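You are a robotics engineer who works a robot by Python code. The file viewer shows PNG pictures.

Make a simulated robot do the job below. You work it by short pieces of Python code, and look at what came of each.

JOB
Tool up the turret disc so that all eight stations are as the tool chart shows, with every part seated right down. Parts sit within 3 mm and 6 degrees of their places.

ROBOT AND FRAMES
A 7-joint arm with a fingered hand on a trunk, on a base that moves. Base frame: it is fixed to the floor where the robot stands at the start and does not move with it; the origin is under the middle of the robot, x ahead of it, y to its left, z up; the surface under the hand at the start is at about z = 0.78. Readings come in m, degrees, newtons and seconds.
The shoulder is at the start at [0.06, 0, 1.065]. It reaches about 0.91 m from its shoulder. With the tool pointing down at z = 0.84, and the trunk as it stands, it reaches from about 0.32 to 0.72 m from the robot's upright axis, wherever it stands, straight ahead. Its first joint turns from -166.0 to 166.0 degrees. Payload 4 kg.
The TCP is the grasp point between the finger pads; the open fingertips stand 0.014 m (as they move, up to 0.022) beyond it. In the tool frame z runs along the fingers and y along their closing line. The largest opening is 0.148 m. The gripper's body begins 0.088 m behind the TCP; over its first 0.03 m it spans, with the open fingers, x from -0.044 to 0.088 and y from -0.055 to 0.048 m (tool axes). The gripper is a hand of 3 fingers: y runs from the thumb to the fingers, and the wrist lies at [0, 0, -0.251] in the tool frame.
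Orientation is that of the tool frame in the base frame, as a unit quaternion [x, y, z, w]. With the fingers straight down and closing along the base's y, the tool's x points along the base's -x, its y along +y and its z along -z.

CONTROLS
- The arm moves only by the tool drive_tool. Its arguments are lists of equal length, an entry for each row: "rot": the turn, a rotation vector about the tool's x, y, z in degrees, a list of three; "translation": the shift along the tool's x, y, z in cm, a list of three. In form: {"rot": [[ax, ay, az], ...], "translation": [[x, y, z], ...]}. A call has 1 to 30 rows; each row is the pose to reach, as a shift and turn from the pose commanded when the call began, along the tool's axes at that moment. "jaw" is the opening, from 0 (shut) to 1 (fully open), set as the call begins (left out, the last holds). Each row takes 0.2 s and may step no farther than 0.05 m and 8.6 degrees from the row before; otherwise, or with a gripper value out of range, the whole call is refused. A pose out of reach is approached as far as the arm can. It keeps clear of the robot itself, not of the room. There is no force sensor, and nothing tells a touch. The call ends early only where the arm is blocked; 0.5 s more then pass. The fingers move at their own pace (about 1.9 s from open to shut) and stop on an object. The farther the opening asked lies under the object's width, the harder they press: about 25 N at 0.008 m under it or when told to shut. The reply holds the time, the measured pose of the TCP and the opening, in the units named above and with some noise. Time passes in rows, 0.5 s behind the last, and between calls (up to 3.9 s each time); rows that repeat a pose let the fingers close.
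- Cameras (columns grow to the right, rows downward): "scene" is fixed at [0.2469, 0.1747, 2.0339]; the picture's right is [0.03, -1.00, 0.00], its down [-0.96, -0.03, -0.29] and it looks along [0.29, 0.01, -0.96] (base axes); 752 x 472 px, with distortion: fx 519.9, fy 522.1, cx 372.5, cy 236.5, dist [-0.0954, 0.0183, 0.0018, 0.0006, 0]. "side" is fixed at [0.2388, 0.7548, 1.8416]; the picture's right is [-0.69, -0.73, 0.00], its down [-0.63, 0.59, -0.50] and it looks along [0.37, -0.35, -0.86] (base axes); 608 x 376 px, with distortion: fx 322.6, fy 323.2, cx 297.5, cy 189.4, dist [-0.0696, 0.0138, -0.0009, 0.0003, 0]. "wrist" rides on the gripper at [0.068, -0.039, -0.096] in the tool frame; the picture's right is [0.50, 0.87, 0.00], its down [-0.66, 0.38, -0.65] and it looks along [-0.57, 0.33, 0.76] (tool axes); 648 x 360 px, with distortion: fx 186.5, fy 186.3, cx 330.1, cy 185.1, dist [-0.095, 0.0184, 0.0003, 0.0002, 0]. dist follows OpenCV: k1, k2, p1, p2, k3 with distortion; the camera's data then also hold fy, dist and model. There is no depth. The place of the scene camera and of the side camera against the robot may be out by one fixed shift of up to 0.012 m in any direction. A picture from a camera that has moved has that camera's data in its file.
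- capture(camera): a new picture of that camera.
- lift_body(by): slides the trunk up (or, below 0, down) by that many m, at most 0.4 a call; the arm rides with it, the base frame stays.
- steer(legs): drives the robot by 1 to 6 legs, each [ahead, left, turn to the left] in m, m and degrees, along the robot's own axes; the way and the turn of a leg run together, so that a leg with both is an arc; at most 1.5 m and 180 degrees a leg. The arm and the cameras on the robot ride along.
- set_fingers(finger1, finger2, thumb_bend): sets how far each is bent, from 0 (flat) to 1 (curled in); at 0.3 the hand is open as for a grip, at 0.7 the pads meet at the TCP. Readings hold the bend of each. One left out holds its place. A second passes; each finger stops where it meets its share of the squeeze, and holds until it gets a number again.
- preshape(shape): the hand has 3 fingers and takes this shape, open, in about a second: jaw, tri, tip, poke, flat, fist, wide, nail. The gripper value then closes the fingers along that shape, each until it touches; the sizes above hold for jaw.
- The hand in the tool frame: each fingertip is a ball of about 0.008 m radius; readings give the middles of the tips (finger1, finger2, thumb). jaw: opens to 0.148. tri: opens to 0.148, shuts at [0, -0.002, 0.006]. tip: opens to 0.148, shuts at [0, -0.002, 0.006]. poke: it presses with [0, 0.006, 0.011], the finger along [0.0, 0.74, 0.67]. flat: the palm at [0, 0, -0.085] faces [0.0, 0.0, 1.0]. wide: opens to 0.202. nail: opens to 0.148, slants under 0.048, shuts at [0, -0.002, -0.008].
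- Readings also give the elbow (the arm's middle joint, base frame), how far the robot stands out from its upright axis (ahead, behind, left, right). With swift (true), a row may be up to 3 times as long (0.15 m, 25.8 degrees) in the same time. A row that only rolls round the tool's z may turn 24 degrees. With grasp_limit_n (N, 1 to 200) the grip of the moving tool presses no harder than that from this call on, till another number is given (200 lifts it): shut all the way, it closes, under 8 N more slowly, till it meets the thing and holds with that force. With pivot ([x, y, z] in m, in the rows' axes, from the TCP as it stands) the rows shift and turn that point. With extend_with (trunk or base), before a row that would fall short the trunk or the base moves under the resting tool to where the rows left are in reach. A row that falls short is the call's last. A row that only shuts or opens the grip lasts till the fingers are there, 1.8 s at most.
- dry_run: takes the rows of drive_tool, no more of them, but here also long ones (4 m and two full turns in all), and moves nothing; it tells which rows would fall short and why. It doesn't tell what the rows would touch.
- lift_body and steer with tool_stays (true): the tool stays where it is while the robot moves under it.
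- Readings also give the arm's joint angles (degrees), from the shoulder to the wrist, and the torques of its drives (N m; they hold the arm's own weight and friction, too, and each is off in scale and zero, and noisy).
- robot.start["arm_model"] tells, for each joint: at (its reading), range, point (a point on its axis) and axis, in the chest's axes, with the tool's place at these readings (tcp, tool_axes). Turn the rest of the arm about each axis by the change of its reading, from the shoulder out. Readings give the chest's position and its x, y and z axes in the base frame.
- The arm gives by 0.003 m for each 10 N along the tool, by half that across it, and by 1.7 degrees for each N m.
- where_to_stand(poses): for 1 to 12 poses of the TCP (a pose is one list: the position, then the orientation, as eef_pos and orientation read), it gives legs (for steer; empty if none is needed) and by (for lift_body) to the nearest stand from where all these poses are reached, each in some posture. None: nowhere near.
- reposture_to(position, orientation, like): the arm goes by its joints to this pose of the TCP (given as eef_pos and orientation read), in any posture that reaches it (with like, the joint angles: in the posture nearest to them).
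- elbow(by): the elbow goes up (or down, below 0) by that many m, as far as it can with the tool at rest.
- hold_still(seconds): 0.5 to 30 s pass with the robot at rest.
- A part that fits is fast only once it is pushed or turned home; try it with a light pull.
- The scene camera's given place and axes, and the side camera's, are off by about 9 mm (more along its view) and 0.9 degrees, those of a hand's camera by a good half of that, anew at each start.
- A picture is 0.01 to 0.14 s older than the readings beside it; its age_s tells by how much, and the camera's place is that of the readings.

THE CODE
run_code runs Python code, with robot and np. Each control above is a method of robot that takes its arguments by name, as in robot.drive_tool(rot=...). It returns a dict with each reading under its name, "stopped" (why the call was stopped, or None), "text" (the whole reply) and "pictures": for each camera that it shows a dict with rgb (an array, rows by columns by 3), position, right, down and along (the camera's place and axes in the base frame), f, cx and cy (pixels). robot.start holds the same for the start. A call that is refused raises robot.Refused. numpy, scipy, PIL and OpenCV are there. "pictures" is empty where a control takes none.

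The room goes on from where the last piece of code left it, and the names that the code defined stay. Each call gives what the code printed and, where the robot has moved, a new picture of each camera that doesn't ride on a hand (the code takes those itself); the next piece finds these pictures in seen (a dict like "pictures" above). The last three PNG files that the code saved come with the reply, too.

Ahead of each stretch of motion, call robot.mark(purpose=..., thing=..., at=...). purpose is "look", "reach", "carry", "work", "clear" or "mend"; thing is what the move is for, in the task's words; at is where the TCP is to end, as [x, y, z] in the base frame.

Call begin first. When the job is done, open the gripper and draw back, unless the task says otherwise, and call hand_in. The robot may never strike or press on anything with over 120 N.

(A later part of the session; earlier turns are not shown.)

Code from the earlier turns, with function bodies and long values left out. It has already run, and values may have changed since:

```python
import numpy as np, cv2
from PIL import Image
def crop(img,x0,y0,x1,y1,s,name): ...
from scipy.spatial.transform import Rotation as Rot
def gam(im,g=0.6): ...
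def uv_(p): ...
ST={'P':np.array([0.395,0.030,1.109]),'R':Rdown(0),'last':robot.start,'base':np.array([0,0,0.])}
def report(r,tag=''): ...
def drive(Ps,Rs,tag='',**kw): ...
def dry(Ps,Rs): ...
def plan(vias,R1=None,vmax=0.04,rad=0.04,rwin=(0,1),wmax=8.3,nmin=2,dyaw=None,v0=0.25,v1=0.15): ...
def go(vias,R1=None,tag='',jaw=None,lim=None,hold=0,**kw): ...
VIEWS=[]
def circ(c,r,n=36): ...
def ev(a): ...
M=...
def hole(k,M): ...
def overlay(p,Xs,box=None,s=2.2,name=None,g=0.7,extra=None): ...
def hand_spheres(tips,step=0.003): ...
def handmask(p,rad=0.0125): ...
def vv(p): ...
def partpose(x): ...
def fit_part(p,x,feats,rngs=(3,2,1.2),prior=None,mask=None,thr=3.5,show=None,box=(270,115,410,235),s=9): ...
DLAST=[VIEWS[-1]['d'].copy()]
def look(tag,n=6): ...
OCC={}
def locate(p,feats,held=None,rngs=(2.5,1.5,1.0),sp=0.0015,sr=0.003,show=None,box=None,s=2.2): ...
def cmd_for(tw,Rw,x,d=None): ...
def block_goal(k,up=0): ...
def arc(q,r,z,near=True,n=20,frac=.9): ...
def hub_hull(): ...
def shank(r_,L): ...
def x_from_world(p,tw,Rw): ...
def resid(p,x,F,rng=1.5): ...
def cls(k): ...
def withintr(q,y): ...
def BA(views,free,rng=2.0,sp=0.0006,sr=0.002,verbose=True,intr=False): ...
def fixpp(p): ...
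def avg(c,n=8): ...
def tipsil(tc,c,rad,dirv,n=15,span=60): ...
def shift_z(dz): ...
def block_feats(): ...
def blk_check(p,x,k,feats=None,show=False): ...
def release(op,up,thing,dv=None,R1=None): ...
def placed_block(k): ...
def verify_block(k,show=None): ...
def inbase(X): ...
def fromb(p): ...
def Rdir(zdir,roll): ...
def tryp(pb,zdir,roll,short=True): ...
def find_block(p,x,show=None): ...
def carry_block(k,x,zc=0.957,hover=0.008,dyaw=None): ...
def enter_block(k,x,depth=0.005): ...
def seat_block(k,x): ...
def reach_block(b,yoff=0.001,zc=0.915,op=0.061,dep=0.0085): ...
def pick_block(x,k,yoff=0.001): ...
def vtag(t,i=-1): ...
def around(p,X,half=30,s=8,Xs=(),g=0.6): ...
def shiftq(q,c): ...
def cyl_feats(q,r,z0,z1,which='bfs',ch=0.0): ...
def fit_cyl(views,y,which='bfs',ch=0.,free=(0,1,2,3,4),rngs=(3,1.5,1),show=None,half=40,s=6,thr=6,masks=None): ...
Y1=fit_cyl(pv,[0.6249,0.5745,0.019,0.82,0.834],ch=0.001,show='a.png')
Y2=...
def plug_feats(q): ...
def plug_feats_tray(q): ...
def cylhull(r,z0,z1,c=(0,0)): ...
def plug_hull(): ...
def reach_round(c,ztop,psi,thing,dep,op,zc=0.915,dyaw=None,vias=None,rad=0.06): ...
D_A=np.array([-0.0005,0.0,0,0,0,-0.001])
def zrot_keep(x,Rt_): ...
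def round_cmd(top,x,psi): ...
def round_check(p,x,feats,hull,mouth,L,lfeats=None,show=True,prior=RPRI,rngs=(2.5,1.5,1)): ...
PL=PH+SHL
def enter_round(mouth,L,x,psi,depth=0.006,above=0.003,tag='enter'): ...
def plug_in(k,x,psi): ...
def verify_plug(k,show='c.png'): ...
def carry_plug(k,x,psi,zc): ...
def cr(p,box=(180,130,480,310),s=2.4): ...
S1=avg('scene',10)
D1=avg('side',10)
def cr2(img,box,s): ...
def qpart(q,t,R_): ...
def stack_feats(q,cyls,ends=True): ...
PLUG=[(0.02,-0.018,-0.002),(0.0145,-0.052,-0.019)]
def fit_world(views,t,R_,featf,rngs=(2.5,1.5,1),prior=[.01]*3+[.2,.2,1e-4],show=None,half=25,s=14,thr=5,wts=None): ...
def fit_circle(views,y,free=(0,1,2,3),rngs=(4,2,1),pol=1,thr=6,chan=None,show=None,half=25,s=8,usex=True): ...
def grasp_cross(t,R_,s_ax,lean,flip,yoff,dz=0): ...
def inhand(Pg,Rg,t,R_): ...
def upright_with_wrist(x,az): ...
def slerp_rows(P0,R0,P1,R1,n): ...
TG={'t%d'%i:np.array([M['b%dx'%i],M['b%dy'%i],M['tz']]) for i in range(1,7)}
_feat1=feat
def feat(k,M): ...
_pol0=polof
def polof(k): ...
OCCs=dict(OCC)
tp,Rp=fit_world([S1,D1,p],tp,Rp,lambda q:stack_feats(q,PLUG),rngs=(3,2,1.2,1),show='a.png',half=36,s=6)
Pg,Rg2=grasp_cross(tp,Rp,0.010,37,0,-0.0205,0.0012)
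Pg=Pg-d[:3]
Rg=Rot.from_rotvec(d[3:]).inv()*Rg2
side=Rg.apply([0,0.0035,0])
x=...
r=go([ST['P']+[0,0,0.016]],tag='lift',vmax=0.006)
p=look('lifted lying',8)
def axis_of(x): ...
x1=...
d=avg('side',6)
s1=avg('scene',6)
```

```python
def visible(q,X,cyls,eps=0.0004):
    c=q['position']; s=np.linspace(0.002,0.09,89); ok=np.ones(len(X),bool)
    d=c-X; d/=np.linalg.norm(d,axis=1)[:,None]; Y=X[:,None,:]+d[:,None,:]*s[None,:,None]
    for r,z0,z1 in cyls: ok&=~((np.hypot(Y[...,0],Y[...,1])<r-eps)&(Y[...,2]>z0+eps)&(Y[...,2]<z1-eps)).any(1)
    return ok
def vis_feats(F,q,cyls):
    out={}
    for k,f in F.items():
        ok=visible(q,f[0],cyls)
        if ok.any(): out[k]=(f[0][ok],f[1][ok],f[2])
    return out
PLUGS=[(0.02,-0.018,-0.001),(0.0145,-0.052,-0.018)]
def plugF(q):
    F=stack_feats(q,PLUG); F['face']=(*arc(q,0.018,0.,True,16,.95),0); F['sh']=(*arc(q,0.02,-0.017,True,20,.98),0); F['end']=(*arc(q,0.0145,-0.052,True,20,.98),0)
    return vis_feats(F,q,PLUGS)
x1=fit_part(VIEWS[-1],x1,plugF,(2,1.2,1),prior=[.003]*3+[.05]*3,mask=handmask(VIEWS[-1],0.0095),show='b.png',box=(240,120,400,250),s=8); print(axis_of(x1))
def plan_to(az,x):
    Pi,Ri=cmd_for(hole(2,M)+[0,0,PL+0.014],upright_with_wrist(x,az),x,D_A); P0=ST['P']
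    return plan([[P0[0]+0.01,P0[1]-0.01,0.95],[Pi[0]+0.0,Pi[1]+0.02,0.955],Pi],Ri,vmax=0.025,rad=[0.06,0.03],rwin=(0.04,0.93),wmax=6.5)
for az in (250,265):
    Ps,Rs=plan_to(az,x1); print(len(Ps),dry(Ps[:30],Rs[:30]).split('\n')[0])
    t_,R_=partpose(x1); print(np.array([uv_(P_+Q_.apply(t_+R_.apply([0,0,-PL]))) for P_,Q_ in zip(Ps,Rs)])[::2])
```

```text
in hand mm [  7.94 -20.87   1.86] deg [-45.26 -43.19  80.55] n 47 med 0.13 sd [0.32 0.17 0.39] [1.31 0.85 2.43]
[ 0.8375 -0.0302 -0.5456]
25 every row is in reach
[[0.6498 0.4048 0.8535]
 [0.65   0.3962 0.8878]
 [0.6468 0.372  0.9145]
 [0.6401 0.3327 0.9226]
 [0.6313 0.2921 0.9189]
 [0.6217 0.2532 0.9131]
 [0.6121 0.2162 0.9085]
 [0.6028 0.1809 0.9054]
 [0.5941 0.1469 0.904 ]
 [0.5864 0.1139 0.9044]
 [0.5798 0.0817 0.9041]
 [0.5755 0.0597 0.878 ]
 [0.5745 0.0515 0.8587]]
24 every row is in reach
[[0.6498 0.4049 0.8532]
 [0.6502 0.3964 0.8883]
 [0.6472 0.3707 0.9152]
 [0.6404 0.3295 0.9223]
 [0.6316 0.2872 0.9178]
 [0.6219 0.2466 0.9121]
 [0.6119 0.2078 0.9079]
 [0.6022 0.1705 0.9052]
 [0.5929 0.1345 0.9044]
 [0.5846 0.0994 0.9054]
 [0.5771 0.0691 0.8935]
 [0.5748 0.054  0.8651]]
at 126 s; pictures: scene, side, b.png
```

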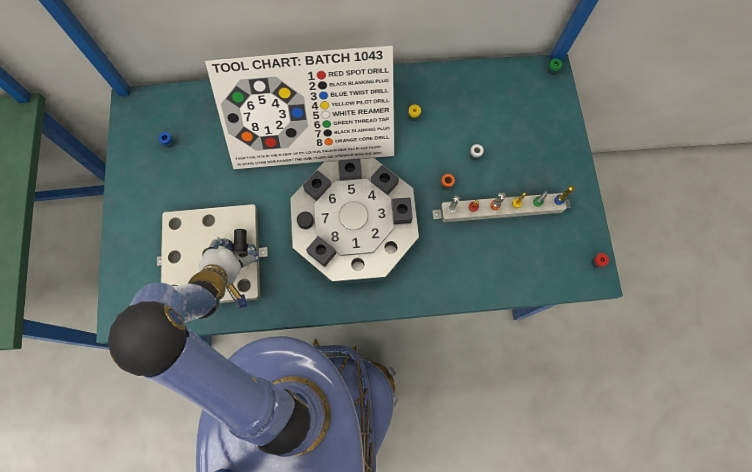

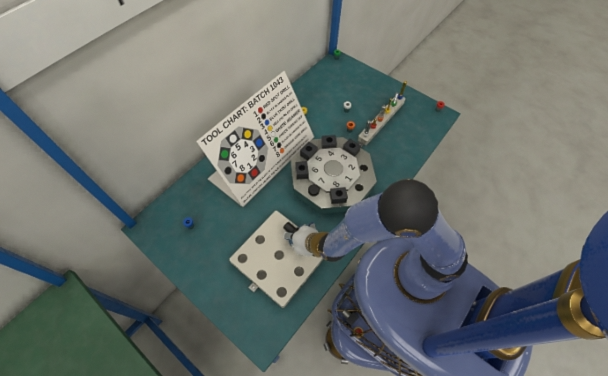

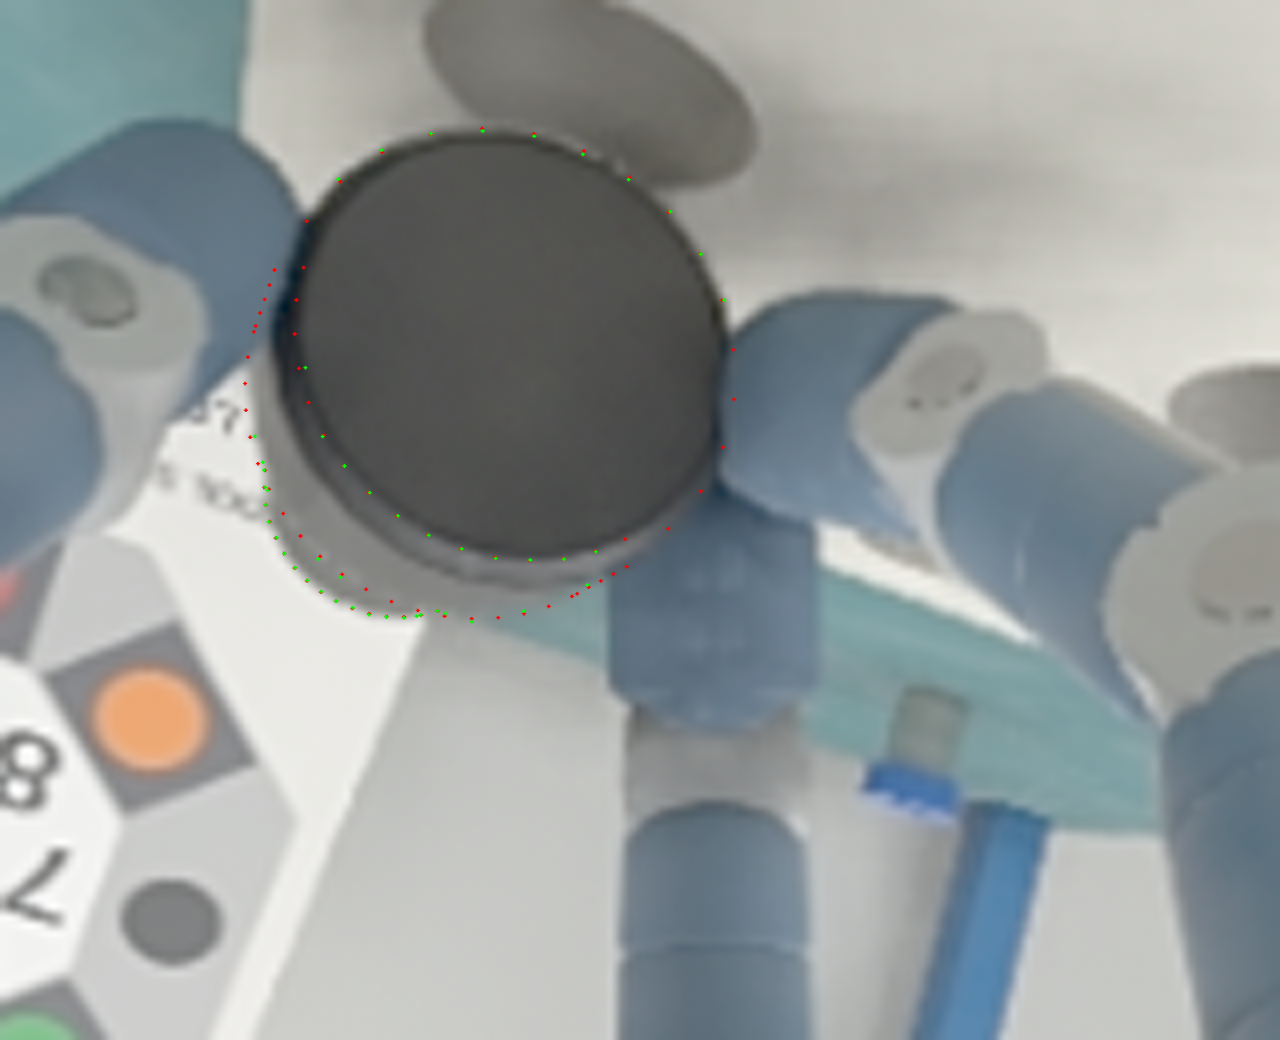

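```python
def holding(r,lo,hi):
    ok=lo<r['opening']<hi
    if not ok: raise RuntimeError('hold lost: opening %.4f'%r['opening'])
AZ=255
Ps,Rs=plan_to(AZ,x1); r=drive(Ps,Rs,'over 2'); print(r['fingertips'])
holding(r,0.032,0.042)
DLAST[0]=D_A.copy(); p=look('over 2 lean',10)
x2,e=round_check(p,x1,plugF,plug_hull(),hole(2,M),PL,prior=[.003]*3+[.05]*3,rngs=(3,2,1.2,1)); print(axis_of(x2))
```

```text
over 2 t 131.2 pos [0.5824 0.1139 0.9022] err mm [-0.8  0.9 -2.8] deg [0.01 0.01 0.18] open 0.0362 stopped None
   q [37.5, 58.5, -29.5, 77.9, -122.6, -103.9, 115.6] tq [-0.09, -19.46, -3.07, -3.75, 0.37, -0.99, 0.05] trunk [-0.5, 0.09]
[[0.0084, 0.0053, 0.0059], [-0.0067, 0.0048, 0.0066], [-0.0002, -0.0446, 0.0056]]
 in hand mm [  7.65 -20.55   3.37] deg [-44.51 -43.64  81.1 ] n 45 med 0.11 sd [0.26 0.15 0.33] [1.33 0.84 2.44]
 hand off mm [-2.04 -0.8  -2.53] deg [-0.03 -0.07  0.08] n 87 med 0.12 sd [0.21 0.16 0.34] [0.1  0.09 0.09]
 tip-hole [-1.8   0.54 10.37] lean deg [ 0.75 -0.37]
[ 0.8353 -0.015  -0.5496]
at 131 s; pictures: scene, side, a.png, b.png
```

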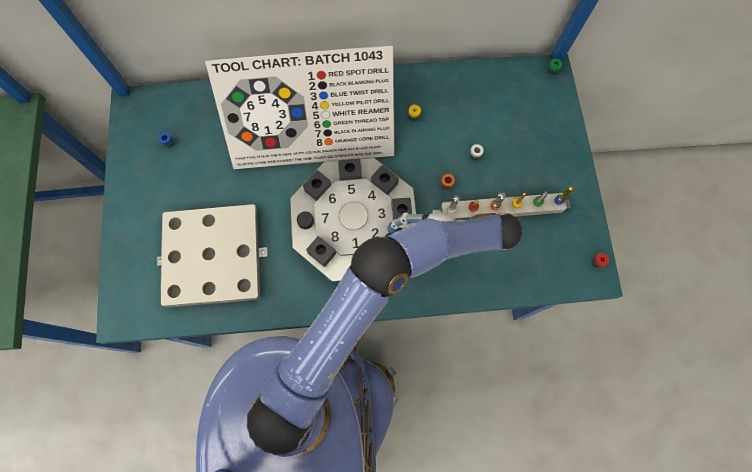

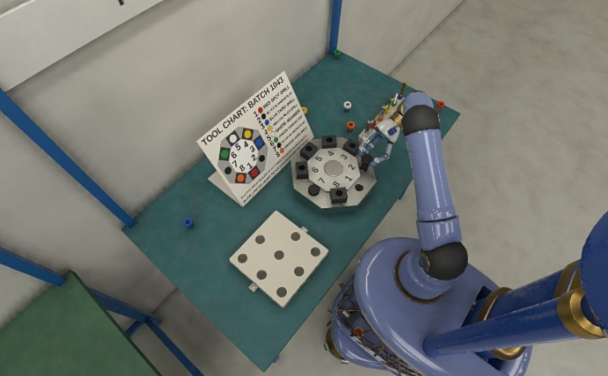

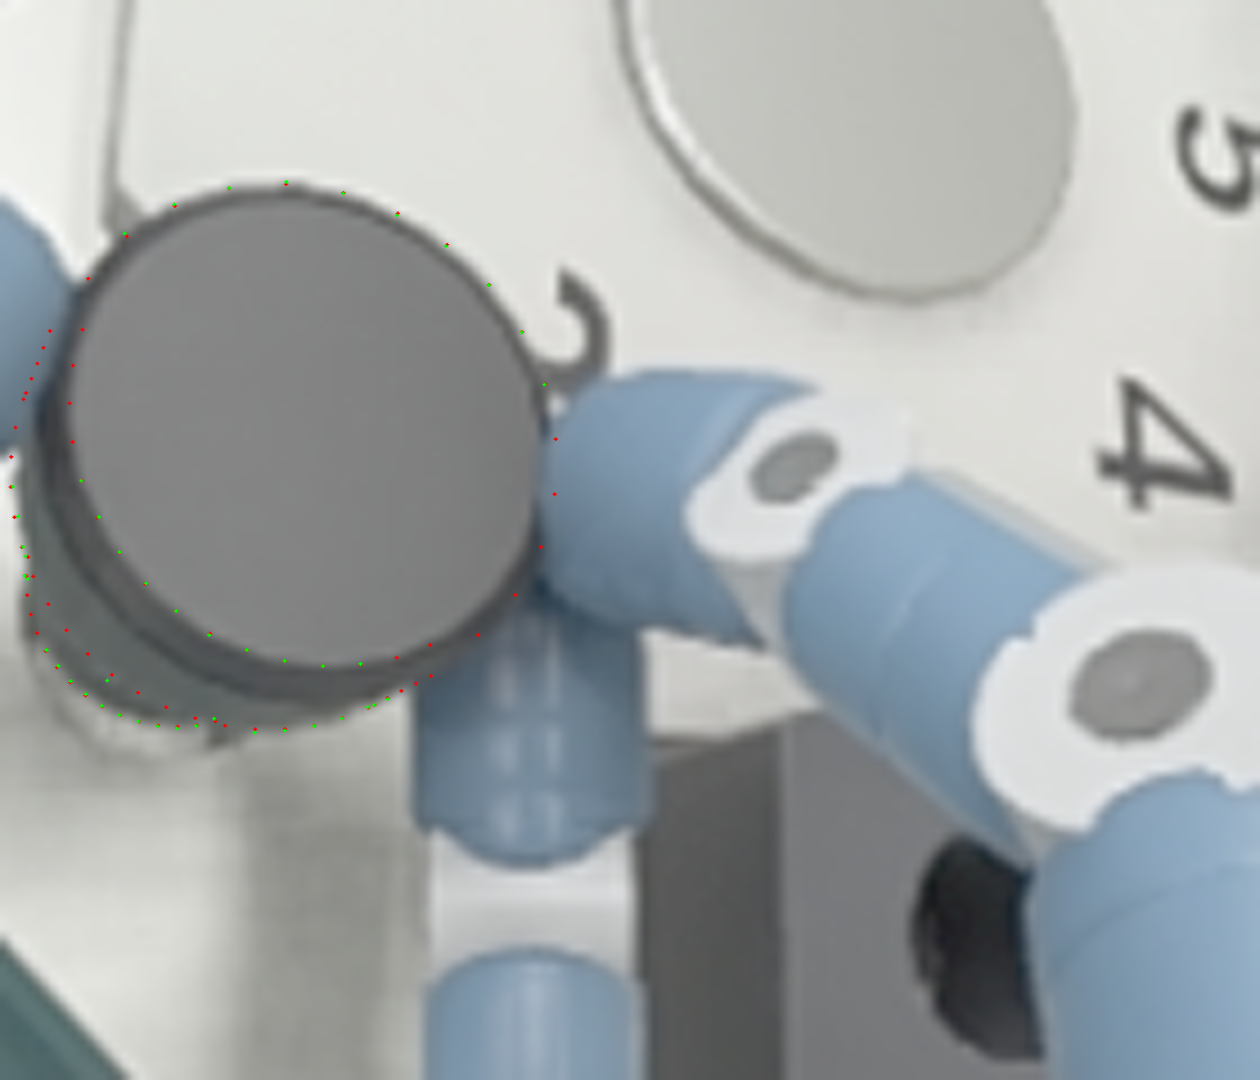

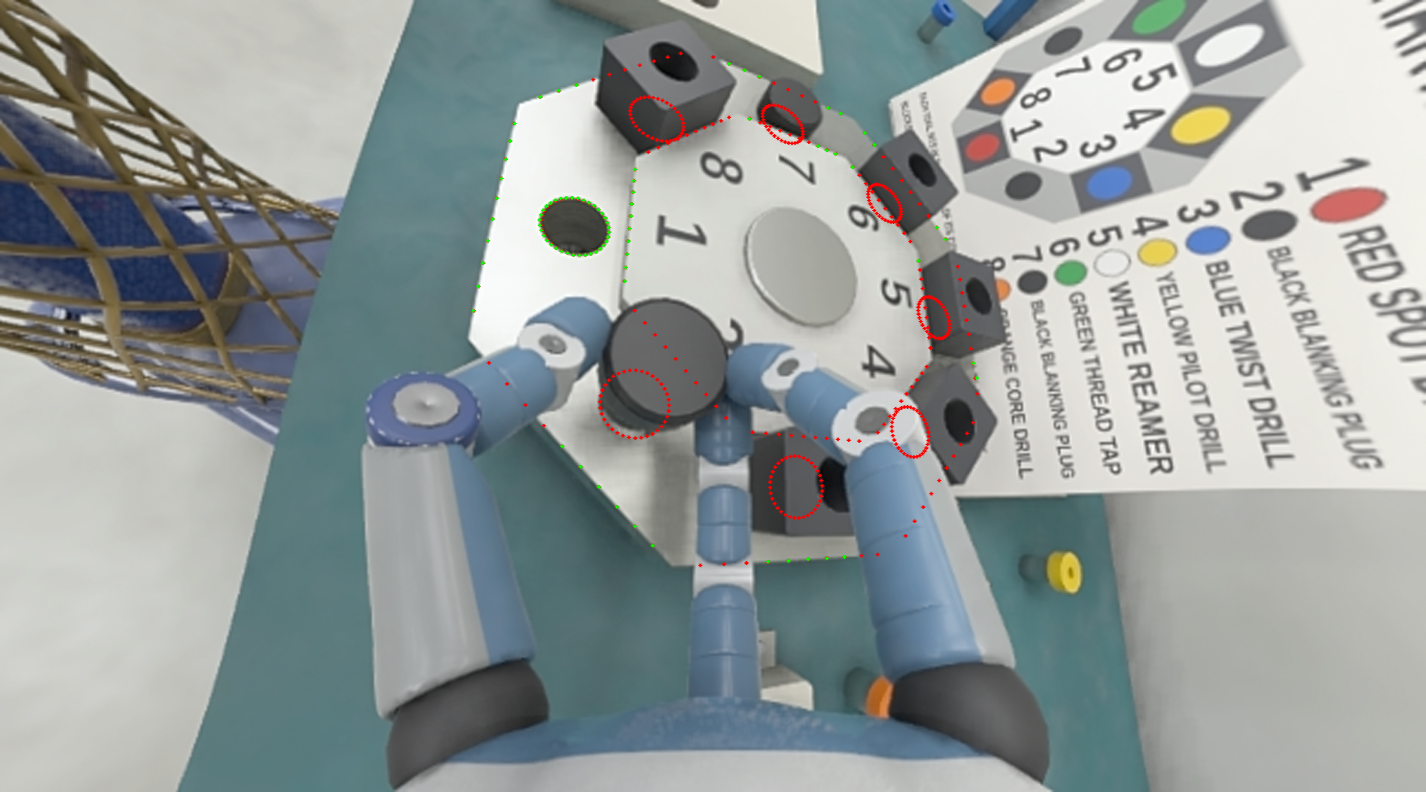

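```python
import inspect
names=['Rdown','Rz','Rdir','fromb','inbase','leg_to','plan','go','drive','dry','grip','release','report','holding','avg','look','crop','cr2','gam','overlay','around','ortho','proj','onz','tri','vv','pos','toolcam','handmask','hullmask','edges','locate','fit_part','pcam','partpose','part_world','x_from_world','inhand','cmd_for','fit_cyl','fit_circle','fit_world','stack_feats','vis_feats','arc','sil','circ','cylhull','block_feats','block_goal','reach_block','pick_block','carry_block','enter_block','seat_block','blk_check','verify_block','reach_round','round_cmd','round_check','enter_round','plug_feats','plug_hull','verify_plug','grasp_cross','upright_with_wrist','vcam','hole','W','uv_']
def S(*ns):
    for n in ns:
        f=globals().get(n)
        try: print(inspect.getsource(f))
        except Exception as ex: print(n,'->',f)
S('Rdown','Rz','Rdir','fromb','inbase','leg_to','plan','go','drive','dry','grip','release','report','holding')
```

```text
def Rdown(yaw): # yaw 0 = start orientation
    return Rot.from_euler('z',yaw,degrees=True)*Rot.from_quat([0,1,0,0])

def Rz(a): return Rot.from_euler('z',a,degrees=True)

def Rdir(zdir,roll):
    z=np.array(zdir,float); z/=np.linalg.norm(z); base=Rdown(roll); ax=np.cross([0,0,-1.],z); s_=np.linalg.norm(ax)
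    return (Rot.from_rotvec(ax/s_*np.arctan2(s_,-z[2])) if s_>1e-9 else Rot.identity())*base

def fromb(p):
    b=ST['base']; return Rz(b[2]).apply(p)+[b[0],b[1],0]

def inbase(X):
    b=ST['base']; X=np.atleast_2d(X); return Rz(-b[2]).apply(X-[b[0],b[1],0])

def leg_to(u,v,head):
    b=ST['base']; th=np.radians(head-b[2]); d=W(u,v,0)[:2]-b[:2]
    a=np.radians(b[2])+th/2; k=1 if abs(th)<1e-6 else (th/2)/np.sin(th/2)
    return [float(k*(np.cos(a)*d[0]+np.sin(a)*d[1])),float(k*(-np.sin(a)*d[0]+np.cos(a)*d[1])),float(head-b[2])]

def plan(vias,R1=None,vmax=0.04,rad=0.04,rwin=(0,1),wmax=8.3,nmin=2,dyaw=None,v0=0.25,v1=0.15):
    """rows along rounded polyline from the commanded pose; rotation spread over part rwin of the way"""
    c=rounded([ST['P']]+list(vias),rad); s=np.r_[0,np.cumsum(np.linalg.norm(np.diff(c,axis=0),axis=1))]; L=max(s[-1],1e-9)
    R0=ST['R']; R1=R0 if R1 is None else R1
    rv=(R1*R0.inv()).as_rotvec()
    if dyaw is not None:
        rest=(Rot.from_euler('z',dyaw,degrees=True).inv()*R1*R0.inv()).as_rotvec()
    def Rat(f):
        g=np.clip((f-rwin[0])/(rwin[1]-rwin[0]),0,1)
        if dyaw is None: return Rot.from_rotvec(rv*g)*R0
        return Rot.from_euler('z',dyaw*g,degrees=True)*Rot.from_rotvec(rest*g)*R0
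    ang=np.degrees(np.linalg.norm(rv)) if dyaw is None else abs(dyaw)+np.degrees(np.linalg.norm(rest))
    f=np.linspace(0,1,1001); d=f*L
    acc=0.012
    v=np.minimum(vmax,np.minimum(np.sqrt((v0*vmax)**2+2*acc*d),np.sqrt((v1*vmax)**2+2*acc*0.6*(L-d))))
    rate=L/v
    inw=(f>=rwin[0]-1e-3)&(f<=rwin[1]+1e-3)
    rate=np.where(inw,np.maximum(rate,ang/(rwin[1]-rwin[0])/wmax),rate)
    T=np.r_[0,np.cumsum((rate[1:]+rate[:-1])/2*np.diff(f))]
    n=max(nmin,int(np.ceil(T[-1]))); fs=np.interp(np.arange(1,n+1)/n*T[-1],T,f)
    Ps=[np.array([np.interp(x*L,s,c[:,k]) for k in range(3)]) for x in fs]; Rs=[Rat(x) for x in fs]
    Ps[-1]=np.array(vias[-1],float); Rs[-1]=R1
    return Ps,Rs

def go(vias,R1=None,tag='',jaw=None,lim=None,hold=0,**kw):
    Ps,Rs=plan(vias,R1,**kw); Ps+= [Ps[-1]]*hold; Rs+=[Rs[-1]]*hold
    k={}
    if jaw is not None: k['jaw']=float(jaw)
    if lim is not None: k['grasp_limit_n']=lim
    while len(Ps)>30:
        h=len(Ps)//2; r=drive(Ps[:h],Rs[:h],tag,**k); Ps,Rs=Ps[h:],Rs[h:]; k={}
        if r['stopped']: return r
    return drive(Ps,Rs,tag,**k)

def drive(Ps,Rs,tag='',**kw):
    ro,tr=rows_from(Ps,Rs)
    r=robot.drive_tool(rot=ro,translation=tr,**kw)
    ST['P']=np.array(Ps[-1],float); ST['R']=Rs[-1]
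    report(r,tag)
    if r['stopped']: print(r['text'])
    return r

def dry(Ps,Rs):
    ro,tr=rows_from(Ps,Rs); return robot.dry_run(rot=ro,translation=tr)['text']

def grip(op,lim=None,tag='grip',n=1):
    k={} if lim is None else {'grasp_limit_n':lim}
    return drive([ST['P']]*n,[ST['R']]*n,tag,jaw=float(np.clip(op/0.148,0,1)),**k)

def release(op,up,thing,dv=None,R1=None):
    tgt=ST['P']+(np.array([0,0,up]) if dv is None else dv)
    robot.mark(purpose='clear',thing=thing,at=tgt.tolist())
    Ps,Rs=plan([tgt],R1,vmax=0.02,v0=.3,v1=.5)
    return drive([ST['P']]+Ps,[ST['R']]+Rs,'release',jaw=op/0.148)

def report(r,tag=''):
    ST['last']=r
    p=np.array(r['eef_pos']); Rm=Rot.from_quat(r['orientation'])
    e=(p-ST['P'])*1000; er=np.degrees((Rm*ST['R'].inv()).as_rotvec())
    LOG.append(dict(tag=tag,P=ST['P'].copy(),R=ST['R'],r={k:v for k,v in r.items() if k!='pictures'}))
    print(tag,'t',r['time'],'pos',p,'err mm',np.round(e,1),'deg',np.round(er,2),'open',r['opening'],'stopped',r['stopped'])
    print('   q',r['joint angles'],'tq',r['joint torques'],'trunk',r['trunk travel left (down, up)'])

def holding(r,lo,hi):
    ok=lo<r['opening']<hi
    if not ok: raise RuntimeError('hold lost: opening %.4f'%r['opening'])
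at 131 s; pictures: none, as the robot has not moved
```

```python
p=look('over 2b',8)
x2,e=round_check(p,x2,plugF,plug_hull(),hole(2,M),PL,prior=[.003]*3+[.05]*3)
Image.fromarray(cv2.resize(gam(p['rgb']),None,fx=2.2,fy=2.2,interpolation=cv2.INTER_CUBIC)).save('c.png')
Rw=upright_with_wrist(x2,AZ)
Pa,Ra=cmd_for(hole(2,M)+[0,0,PL+0.003],Rw,x2); print(Pa,ST['P'],np.degrees((Ra*ST['R'].inv()).as_rotvec()))
print(dry([Pa,Pa-[0,0,0.01],Pa-[0,0,0.024]],[Ra]*3))
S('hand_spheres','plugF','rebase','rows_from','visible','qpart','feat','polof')
```

```text
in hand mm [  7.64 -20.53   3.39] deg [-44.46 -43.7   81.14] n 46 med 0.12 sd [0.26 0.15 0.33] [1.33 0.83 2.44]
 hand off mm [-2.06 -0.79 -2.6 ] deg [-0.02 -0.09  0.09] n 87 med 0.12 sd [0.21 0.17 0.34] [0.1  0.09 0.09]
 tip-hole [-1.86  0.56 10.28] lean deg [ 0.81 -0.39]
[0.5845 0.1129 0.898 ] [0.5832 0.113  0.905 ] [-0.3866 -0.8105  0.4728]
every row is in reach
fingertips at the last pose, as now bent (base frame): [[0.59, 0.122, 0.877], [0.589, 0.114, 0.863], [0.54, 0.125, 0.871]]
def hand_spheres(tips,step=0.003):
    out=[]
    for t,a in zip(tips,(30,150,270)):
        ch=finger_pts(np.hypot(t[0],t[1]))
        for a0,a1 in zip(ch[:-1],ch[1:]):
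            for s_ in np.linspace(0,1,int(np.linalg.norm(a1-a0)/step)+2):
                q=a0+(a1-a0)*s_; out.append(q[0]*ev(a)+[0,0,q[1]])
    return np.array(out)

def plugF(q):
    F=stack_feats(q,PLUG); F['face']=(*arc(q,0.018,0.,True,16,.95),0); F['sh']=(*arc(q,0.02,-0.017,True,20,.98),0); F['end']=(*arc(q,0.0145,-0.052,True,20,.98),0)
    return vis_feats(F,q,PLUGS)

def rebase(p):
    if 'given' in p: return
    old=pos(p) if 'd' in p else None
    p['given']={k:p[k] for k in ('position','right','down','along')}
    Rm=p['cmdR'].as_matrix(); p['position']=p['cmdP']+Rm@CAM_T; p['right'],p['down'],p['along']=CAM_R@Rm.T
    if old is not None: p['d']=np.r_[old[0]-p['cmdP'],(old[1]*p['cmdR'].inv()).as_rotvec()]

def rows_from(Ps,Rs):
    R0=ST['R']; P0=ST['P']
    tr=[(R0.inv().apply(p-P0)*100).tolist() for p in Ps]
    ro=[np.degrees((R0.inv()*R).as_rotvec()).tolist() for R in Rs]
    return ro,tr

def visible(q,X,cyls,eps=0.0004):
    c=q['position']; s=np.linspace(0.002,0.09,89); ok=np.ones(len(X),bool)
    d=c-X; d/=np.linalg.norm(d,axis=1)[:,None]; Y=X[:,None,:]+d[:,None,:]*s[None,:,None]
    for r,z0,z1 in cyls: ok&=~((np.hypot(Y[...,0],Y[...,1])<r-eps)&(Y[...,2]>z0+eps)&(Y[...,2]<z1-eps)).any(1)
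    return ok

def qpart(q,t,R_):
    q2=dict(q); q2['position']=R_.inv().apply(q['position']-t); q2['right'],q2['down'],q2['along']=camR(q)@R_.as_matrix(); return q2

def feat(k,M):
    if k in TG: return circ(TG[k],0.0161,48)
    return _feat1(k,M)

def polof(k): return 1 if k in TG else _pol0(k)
at 131 s; pictures: scene, side, a.png, b.png, c.png
```

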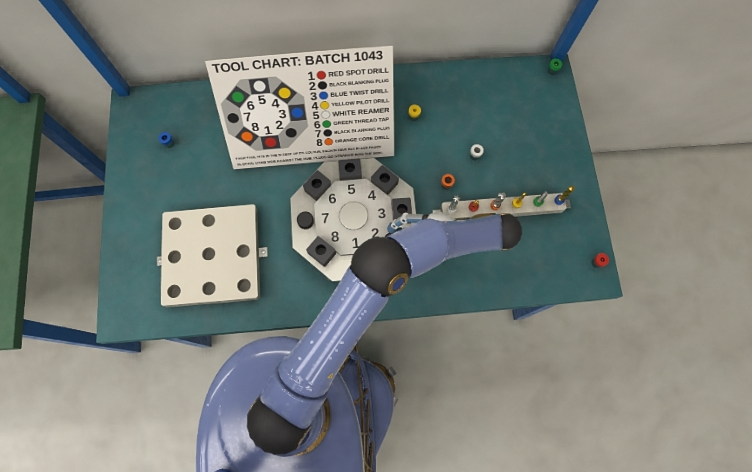

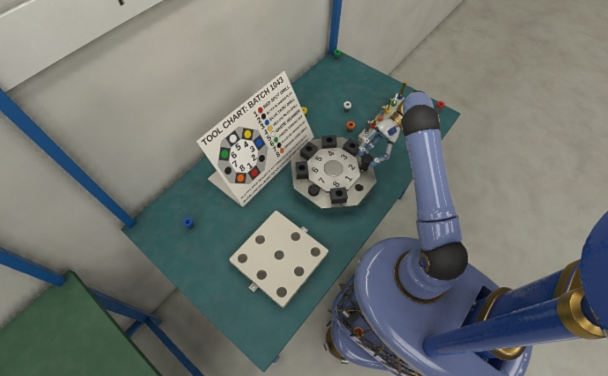

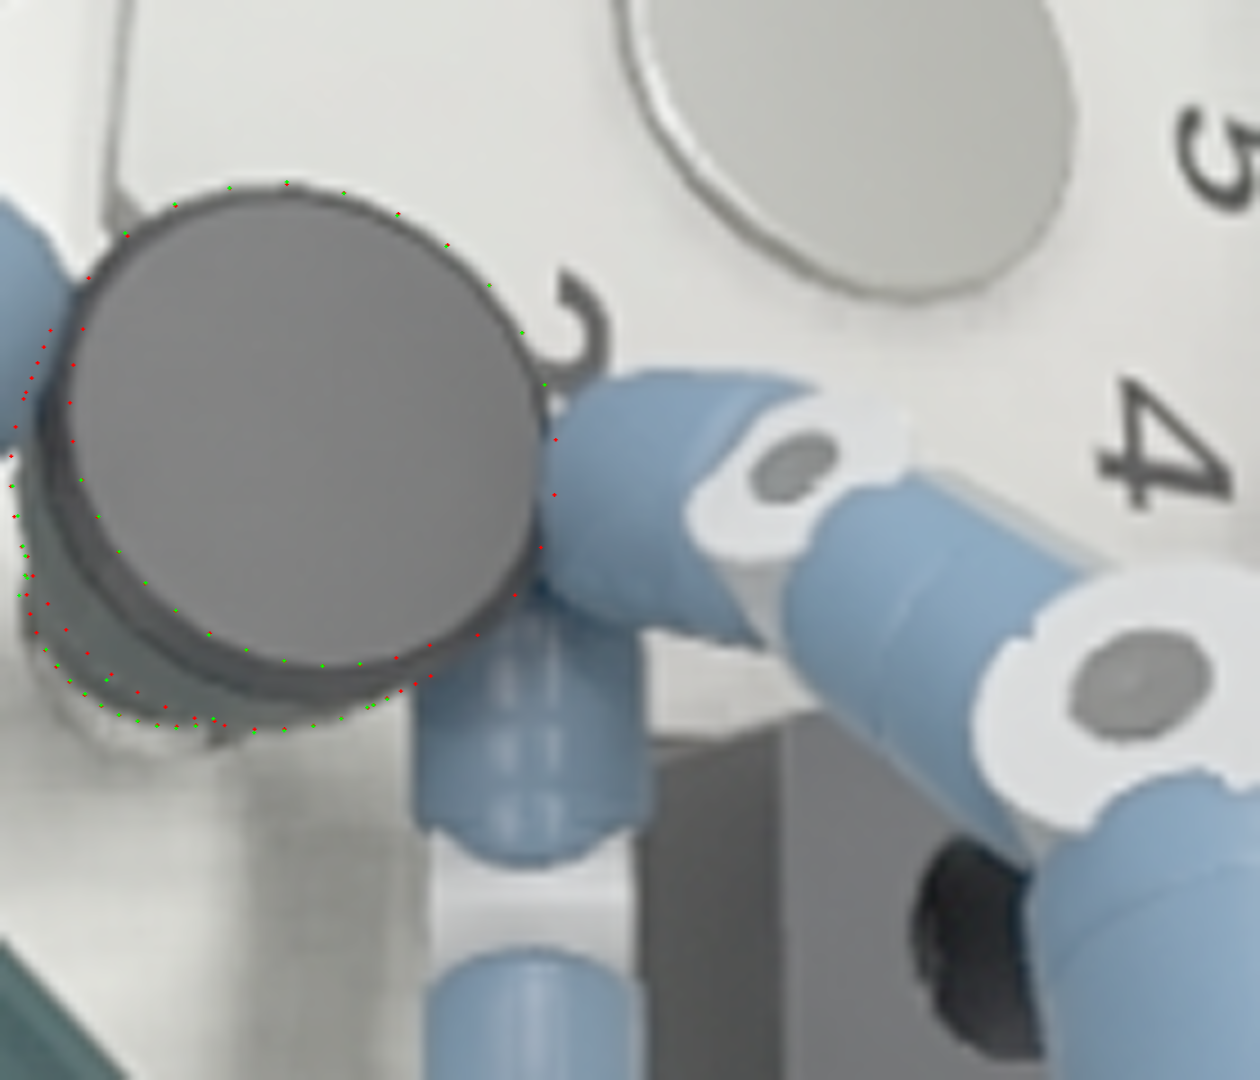

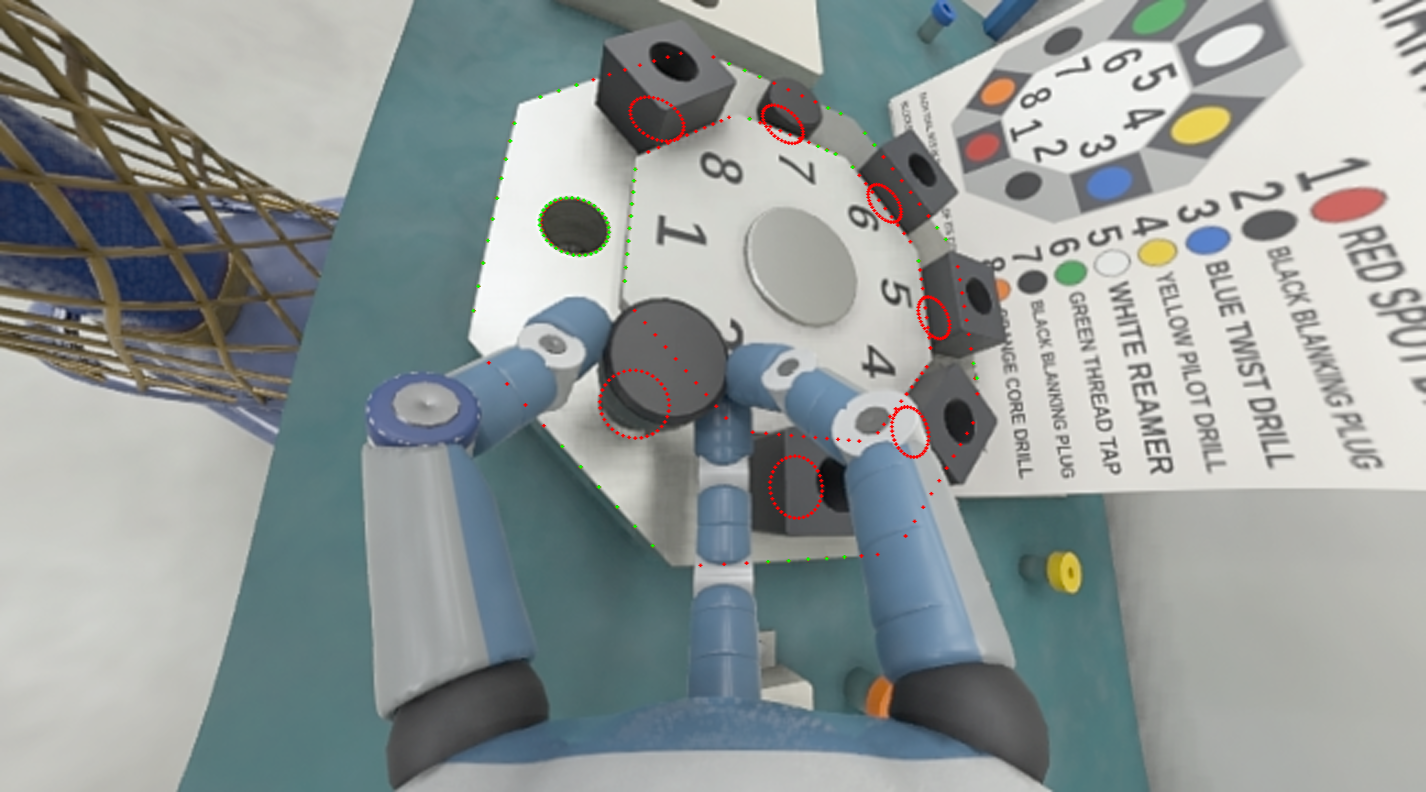

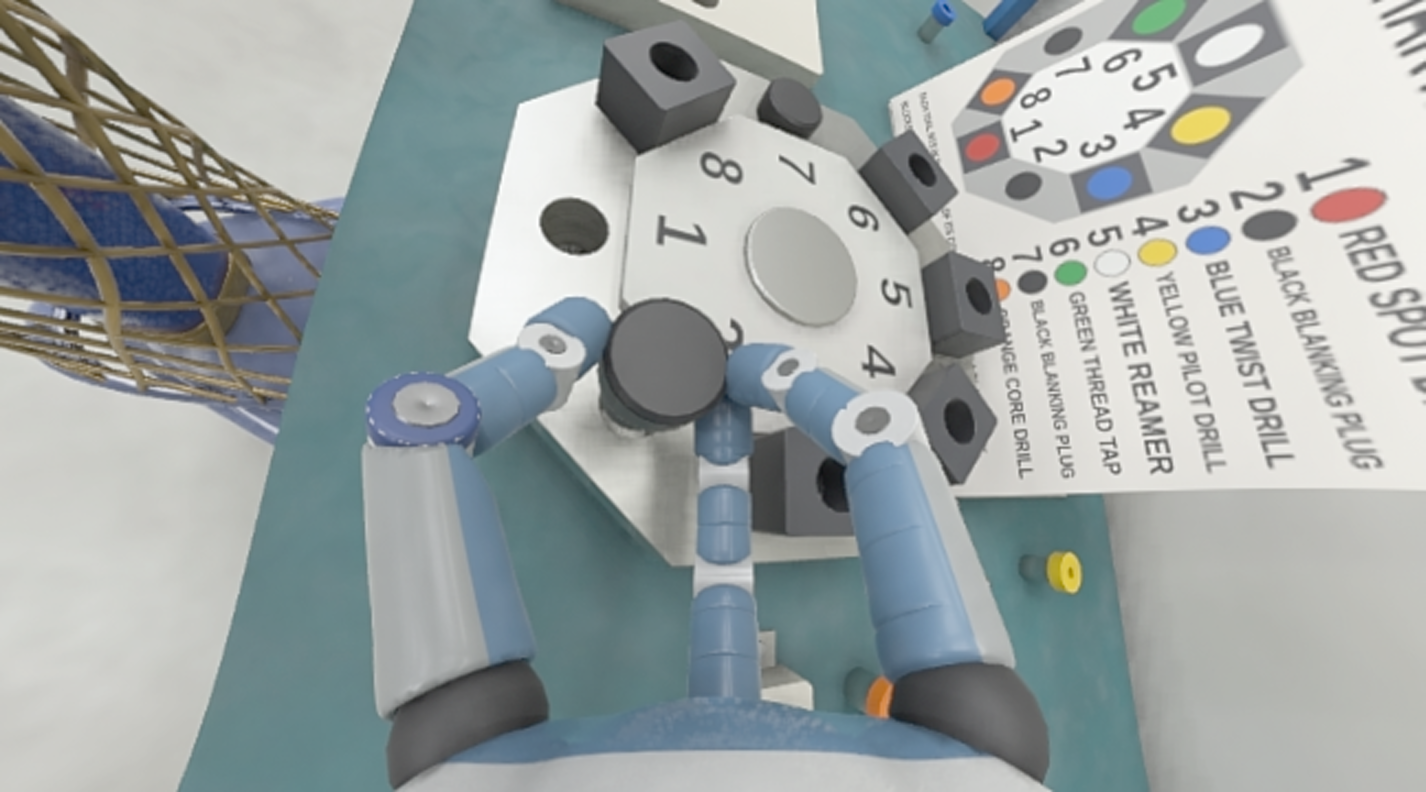

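```python
def clear_disc(P,R_,tips,rad=0.009):
    C=P+R_.apply(hand_spheres(tips)); out={}
    d=C-[M['dx'],M['dy'],0]
    # hub
    ap=np.max([d[:,:2]@ev(M['dth']+45*i)[:2] for i in range(8)],axis=0)-0.092
    dz=C[:,2]-0.857; out['hub']=np.min(np.where((ap>0)&(dz>0),np.hypot(ap,dz),np.maximum(ap,dz)))-rad
    ap=np.max([d[:,:2]@ev(M['dth']+45*i)[:2] for i in range(8)],axis=0)-0.145
    dz=C[:,2]-M['dz']; out['disc']=np.min(np.where((ap>0)&(dz>0),np.hypot(ap,dz),np.maximum(ap,dz)))-rad
    for k in (1,3,4,5,6,8):
        if 'B%d'%k not in OCC: continue
        t,Rb=block_goal(k); l=Rb.inv().apply(C-t)+[0,0,0.017]; q=np.abs(l)-[0.027,0.022,0.017]
        out['B%d'%k]=np.min(np.linalg.norm(np.maximum(q,0),axis=1)+np.minimum(q.max(1),0))-rad
    return {k:round(v*1000,1) for k,v in out.items()}
tips=ST['last']['fingertips']
for dep in (0.006,0.014,0.018,0.022):
    print(dep,clear_disc(Pa+DLAST[0][:3]-[0,0,0.003+dep],Ra,tips))
robot.mark(purpose='carry',thing='blanking plug for station 2',at=(Pa-[0,0,0.021]).tolist())
Pb=Pa-[0,0,0.009]
r=drive([Pa+[0,0,0.002],Pa,Pa+(Pb-Pa)*.3,Pa+(Pb-Pa)*.65,Pb],[Ra]*5,'enter 2'); print(r['fingertips'])
p=look('enter 2b',8)
x2,e=round_check(p,x2,plugF,plug_hull(),hole(2,M),PL,prior=[.003]*3+[.05]*3)
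```

```text
0.006 {'hub': np.float64(16.7), 'disc': np.float64(18.9), 'B3': np.float64(20.2), 'B4': np.float64(91.5), 'B5': np.float64(149.6), 'B6': np.float64(184.3), 'B8': np.float64(116.0)}
0.014 {'hub': np.float64(11.1), 'disc': np.float64(10.9), 'B3': np.float64(19.9), 'B4': np.float64(89.4), 'B5': np.float64(148.3), 'B6': np.float64(183.9), 'B8': np.float64(115.9)}
0.018 {'hub': np.float64(9.0), 'disc': np.float64(6.9), 'B3': np.float64(18.3), 'B4': np.float64(88.6), 'B5': np.float64(147.8), 'B6': np.float64(183.7), 'B8': np.float64(115.9)}
0.022 {'hub': np.float64(7.6), 'disc': np.float64(2.9), 'B3': np.float64(16.8), 'B4': np.float64(87.9), 'B5': np.float64(147.4), 'B6': np.float64(183.5), 'B8': np.float64(115.9)}
enter 2 t 132.8 pos [0.5846 0.1118 0.8883] err mm [ 0.1 -1.1 -0.7] deg [-0.08 -0.2  -0.03] open 0.0361 stopped None
   q [37.5, 59.9, -29.2, 77.6, -122.1, -102.6, 114.0] tq [0.43, -18.99, -2.42, -4.22, 0.51, -0.94, 0.07] trunk [-0.5, 0.09]
[[0.0084, 0.0053, 0.0059], [-0.0067, 0.0048, 0.0066], [-0.0002, -0.0446, 0.0056]]
 in hand mm [  7.93 -20.76   3.12] deg [-44.72 -45.    81.43] n 53 med 0.18 sd [0.27 0.14 0.34] [1.36 0.83 2.42]
 hand off mm [-1.38 -0.47 -0.78] deg [-0.11 -0.11 -0.04] n 86 med 0.13 sd [0.19 0.15 0.32] [0.1  0.08 0.08]
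 tip-hole [-0.39 -0.47 -3.79] lean deg [0.93 0.89]
at 133 s; pictures: scene, side, a.png, b.png
```

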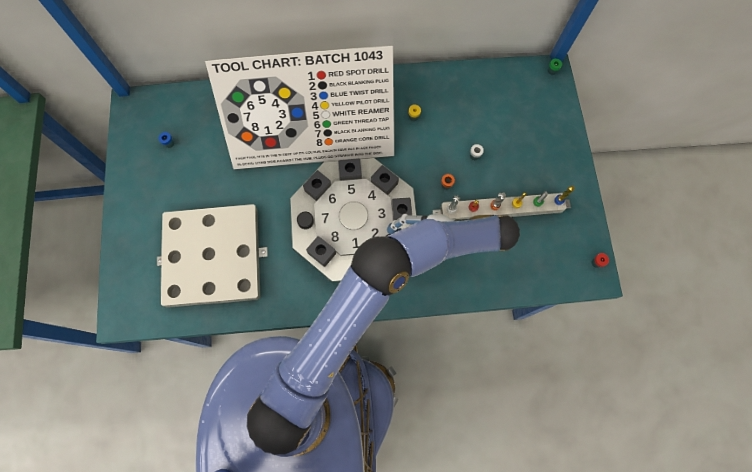

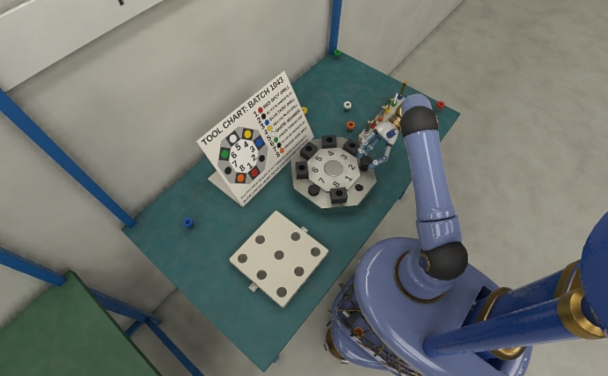

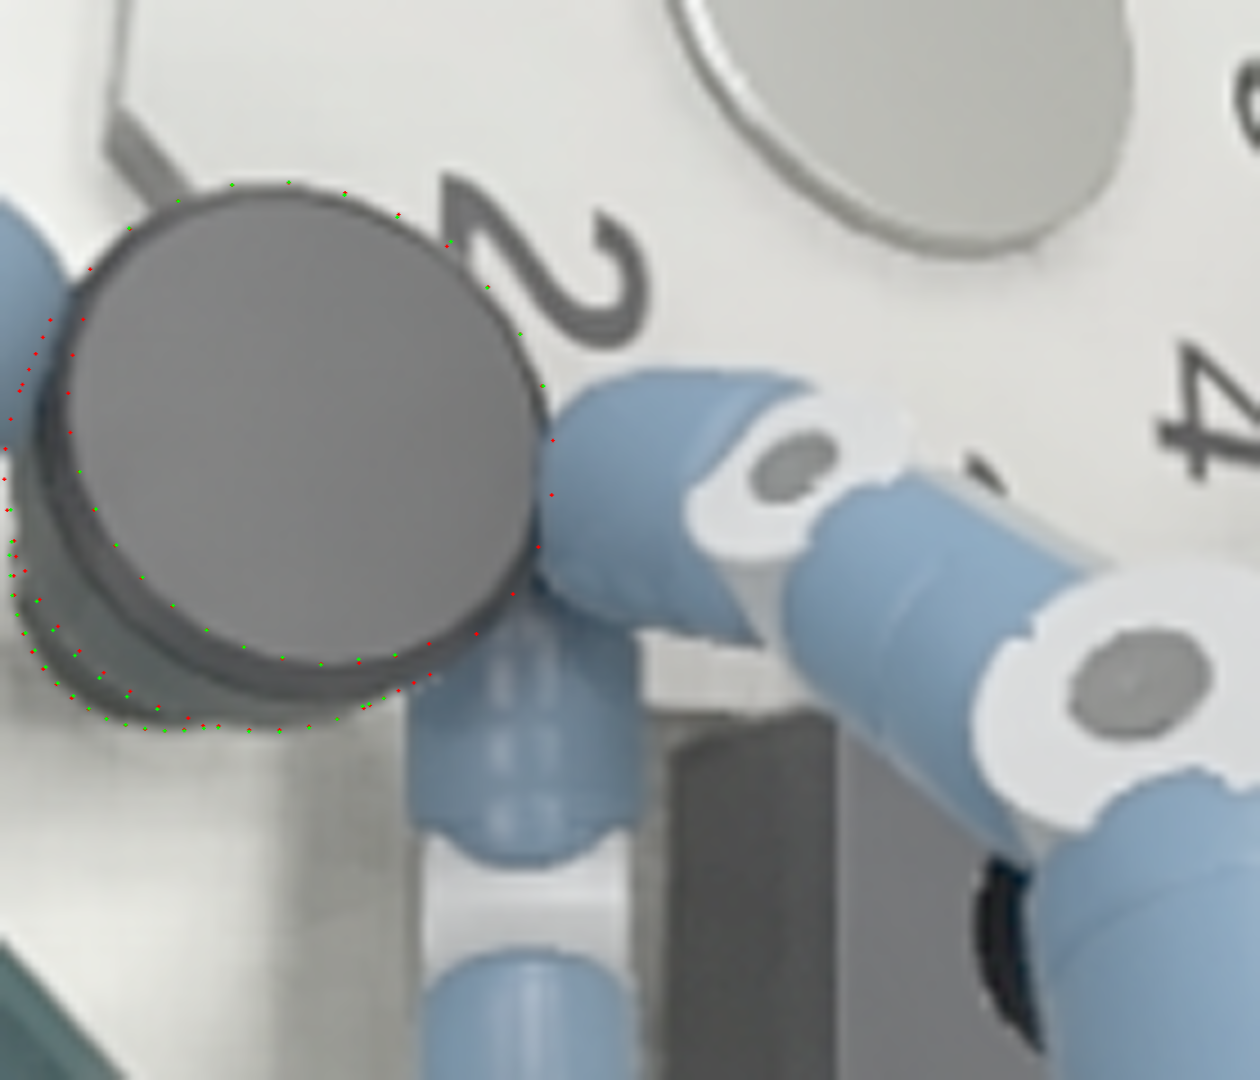

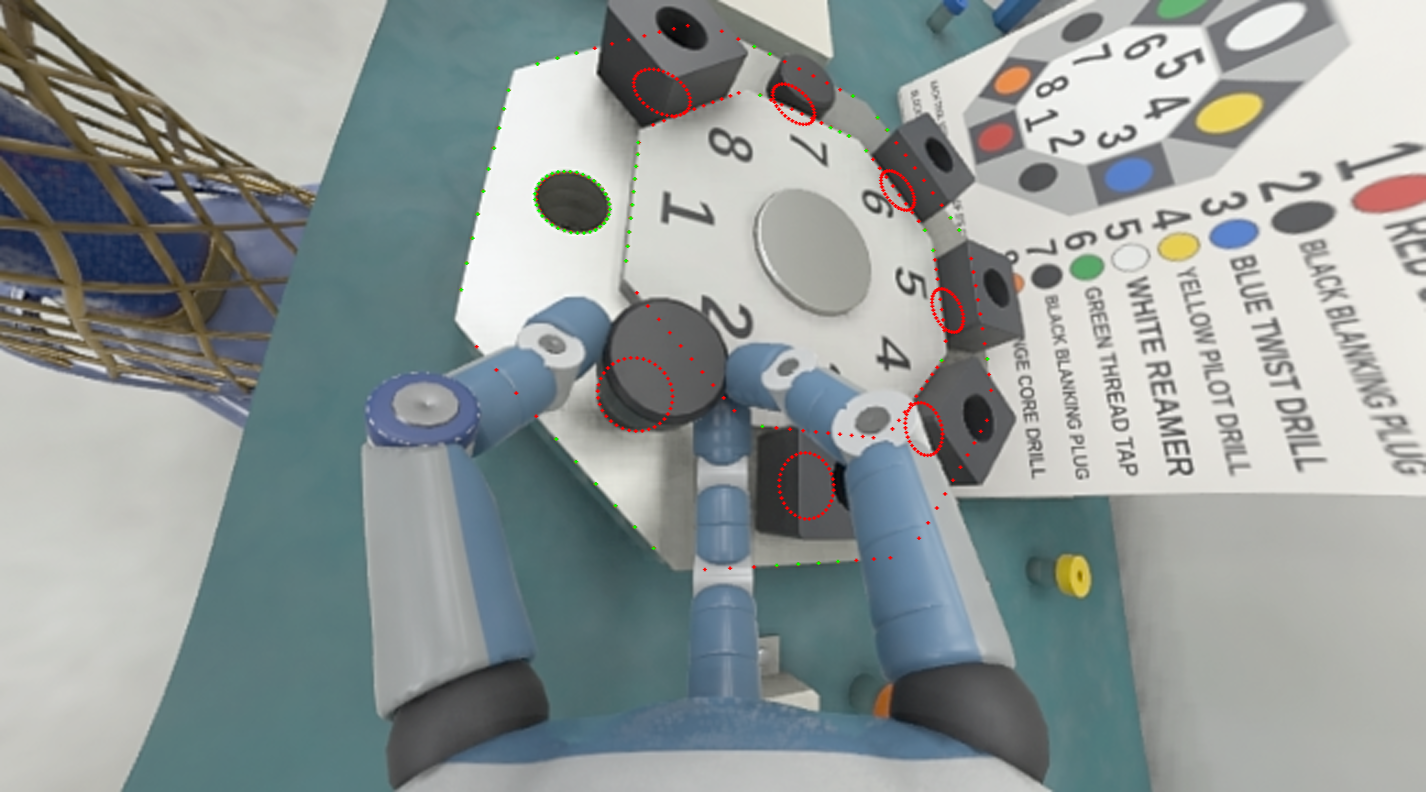

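```python
Pc=ST['P']-[0,0,0.0145]
r=go([Pc],None,'seat 2',vmax=0.006,v0=.6,v1=.5); print(r['fingertips'])
p=look('seat 2b',6)
x2b,e=round_check(p,x2,plugF,plug_hull(),hole(2,M),PL,prior=[.003]*3+[.05]*3,show=False)
if e[2]<-0.014:
    robot.mark(purpose='clear',thing='blanking plug in station 2',at=(ST['P']+ST['R'].apply([0,0.004,-0.04])+[0,0,0.03]).tolist())
    r=robot.set_fingers(thumb_bend=0.44); report(r,'thumb open'); print(r['fingertips'])
    p=look('released 2',6)
    overlay(vv(p),[circ(hole(2,M)+[0,0,0.017],0.018,48)[0]],box=(250,95,410,235),s=8,name='a.png')
```

```text
seat 2 t 133.8 pos [0.5834 0.1136 0.8741] err mm [-1.1  0.7 -0.4] deg [ 0.01  0.08 -0.05] open 0.036 stopped None
   q [37.7, 61.5, -29.0, 77.2, -121.7, -101.7, 113.5] tq [0.13, -19.43, -2.63, -3.87, 0.53, -0.78, 0.05] trunk [-0.5, 0.09]
[[0.0084, 0.0053, 0.0059], [-0.0067, 0.0048, 0.0066], [-0.0002, -0.0446, 0.0056]]
 in hand mm [  7.76 -20.85   3.25] deg [-44.91 -45.1   81.35] n 47 med 0.13 sd [0.27 0.14 0.32] [1.37 0.84 2.42]
 hand off mm [-1.18 -0.62 -0.35] deg [-0.15 -0.05 -0.07] n 83 med 0.14 sd [0.17 0.13 0.3 ] [0.1  0.08 0.08]
 tip-hole [ -0.31  -0.8  -18.05] lean deg [0.98 1.14]
thumb open t 134.8 pos [0.5837 0.1135 0.8743] err mm [-0.8  0.6 -0.2] deg [ 0.01  0.08 -0.05] open 0.0463 stopped None
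   q [37.7, 61.5, -29.0, 77.2, -121.7, -101.7, 113.5] tq [0.4, -18.91, -2.85, -3.58, 0.22, -0.88, 0.07] trunk [-0.5, 0.09]
[[0.0071, 0.0037, 0.0054], [-0.0073, 0.0038, 0.0053], [0.0001, -0.0567, 0.0066]]
at 135 s; pictures: scene, side, a.png
```

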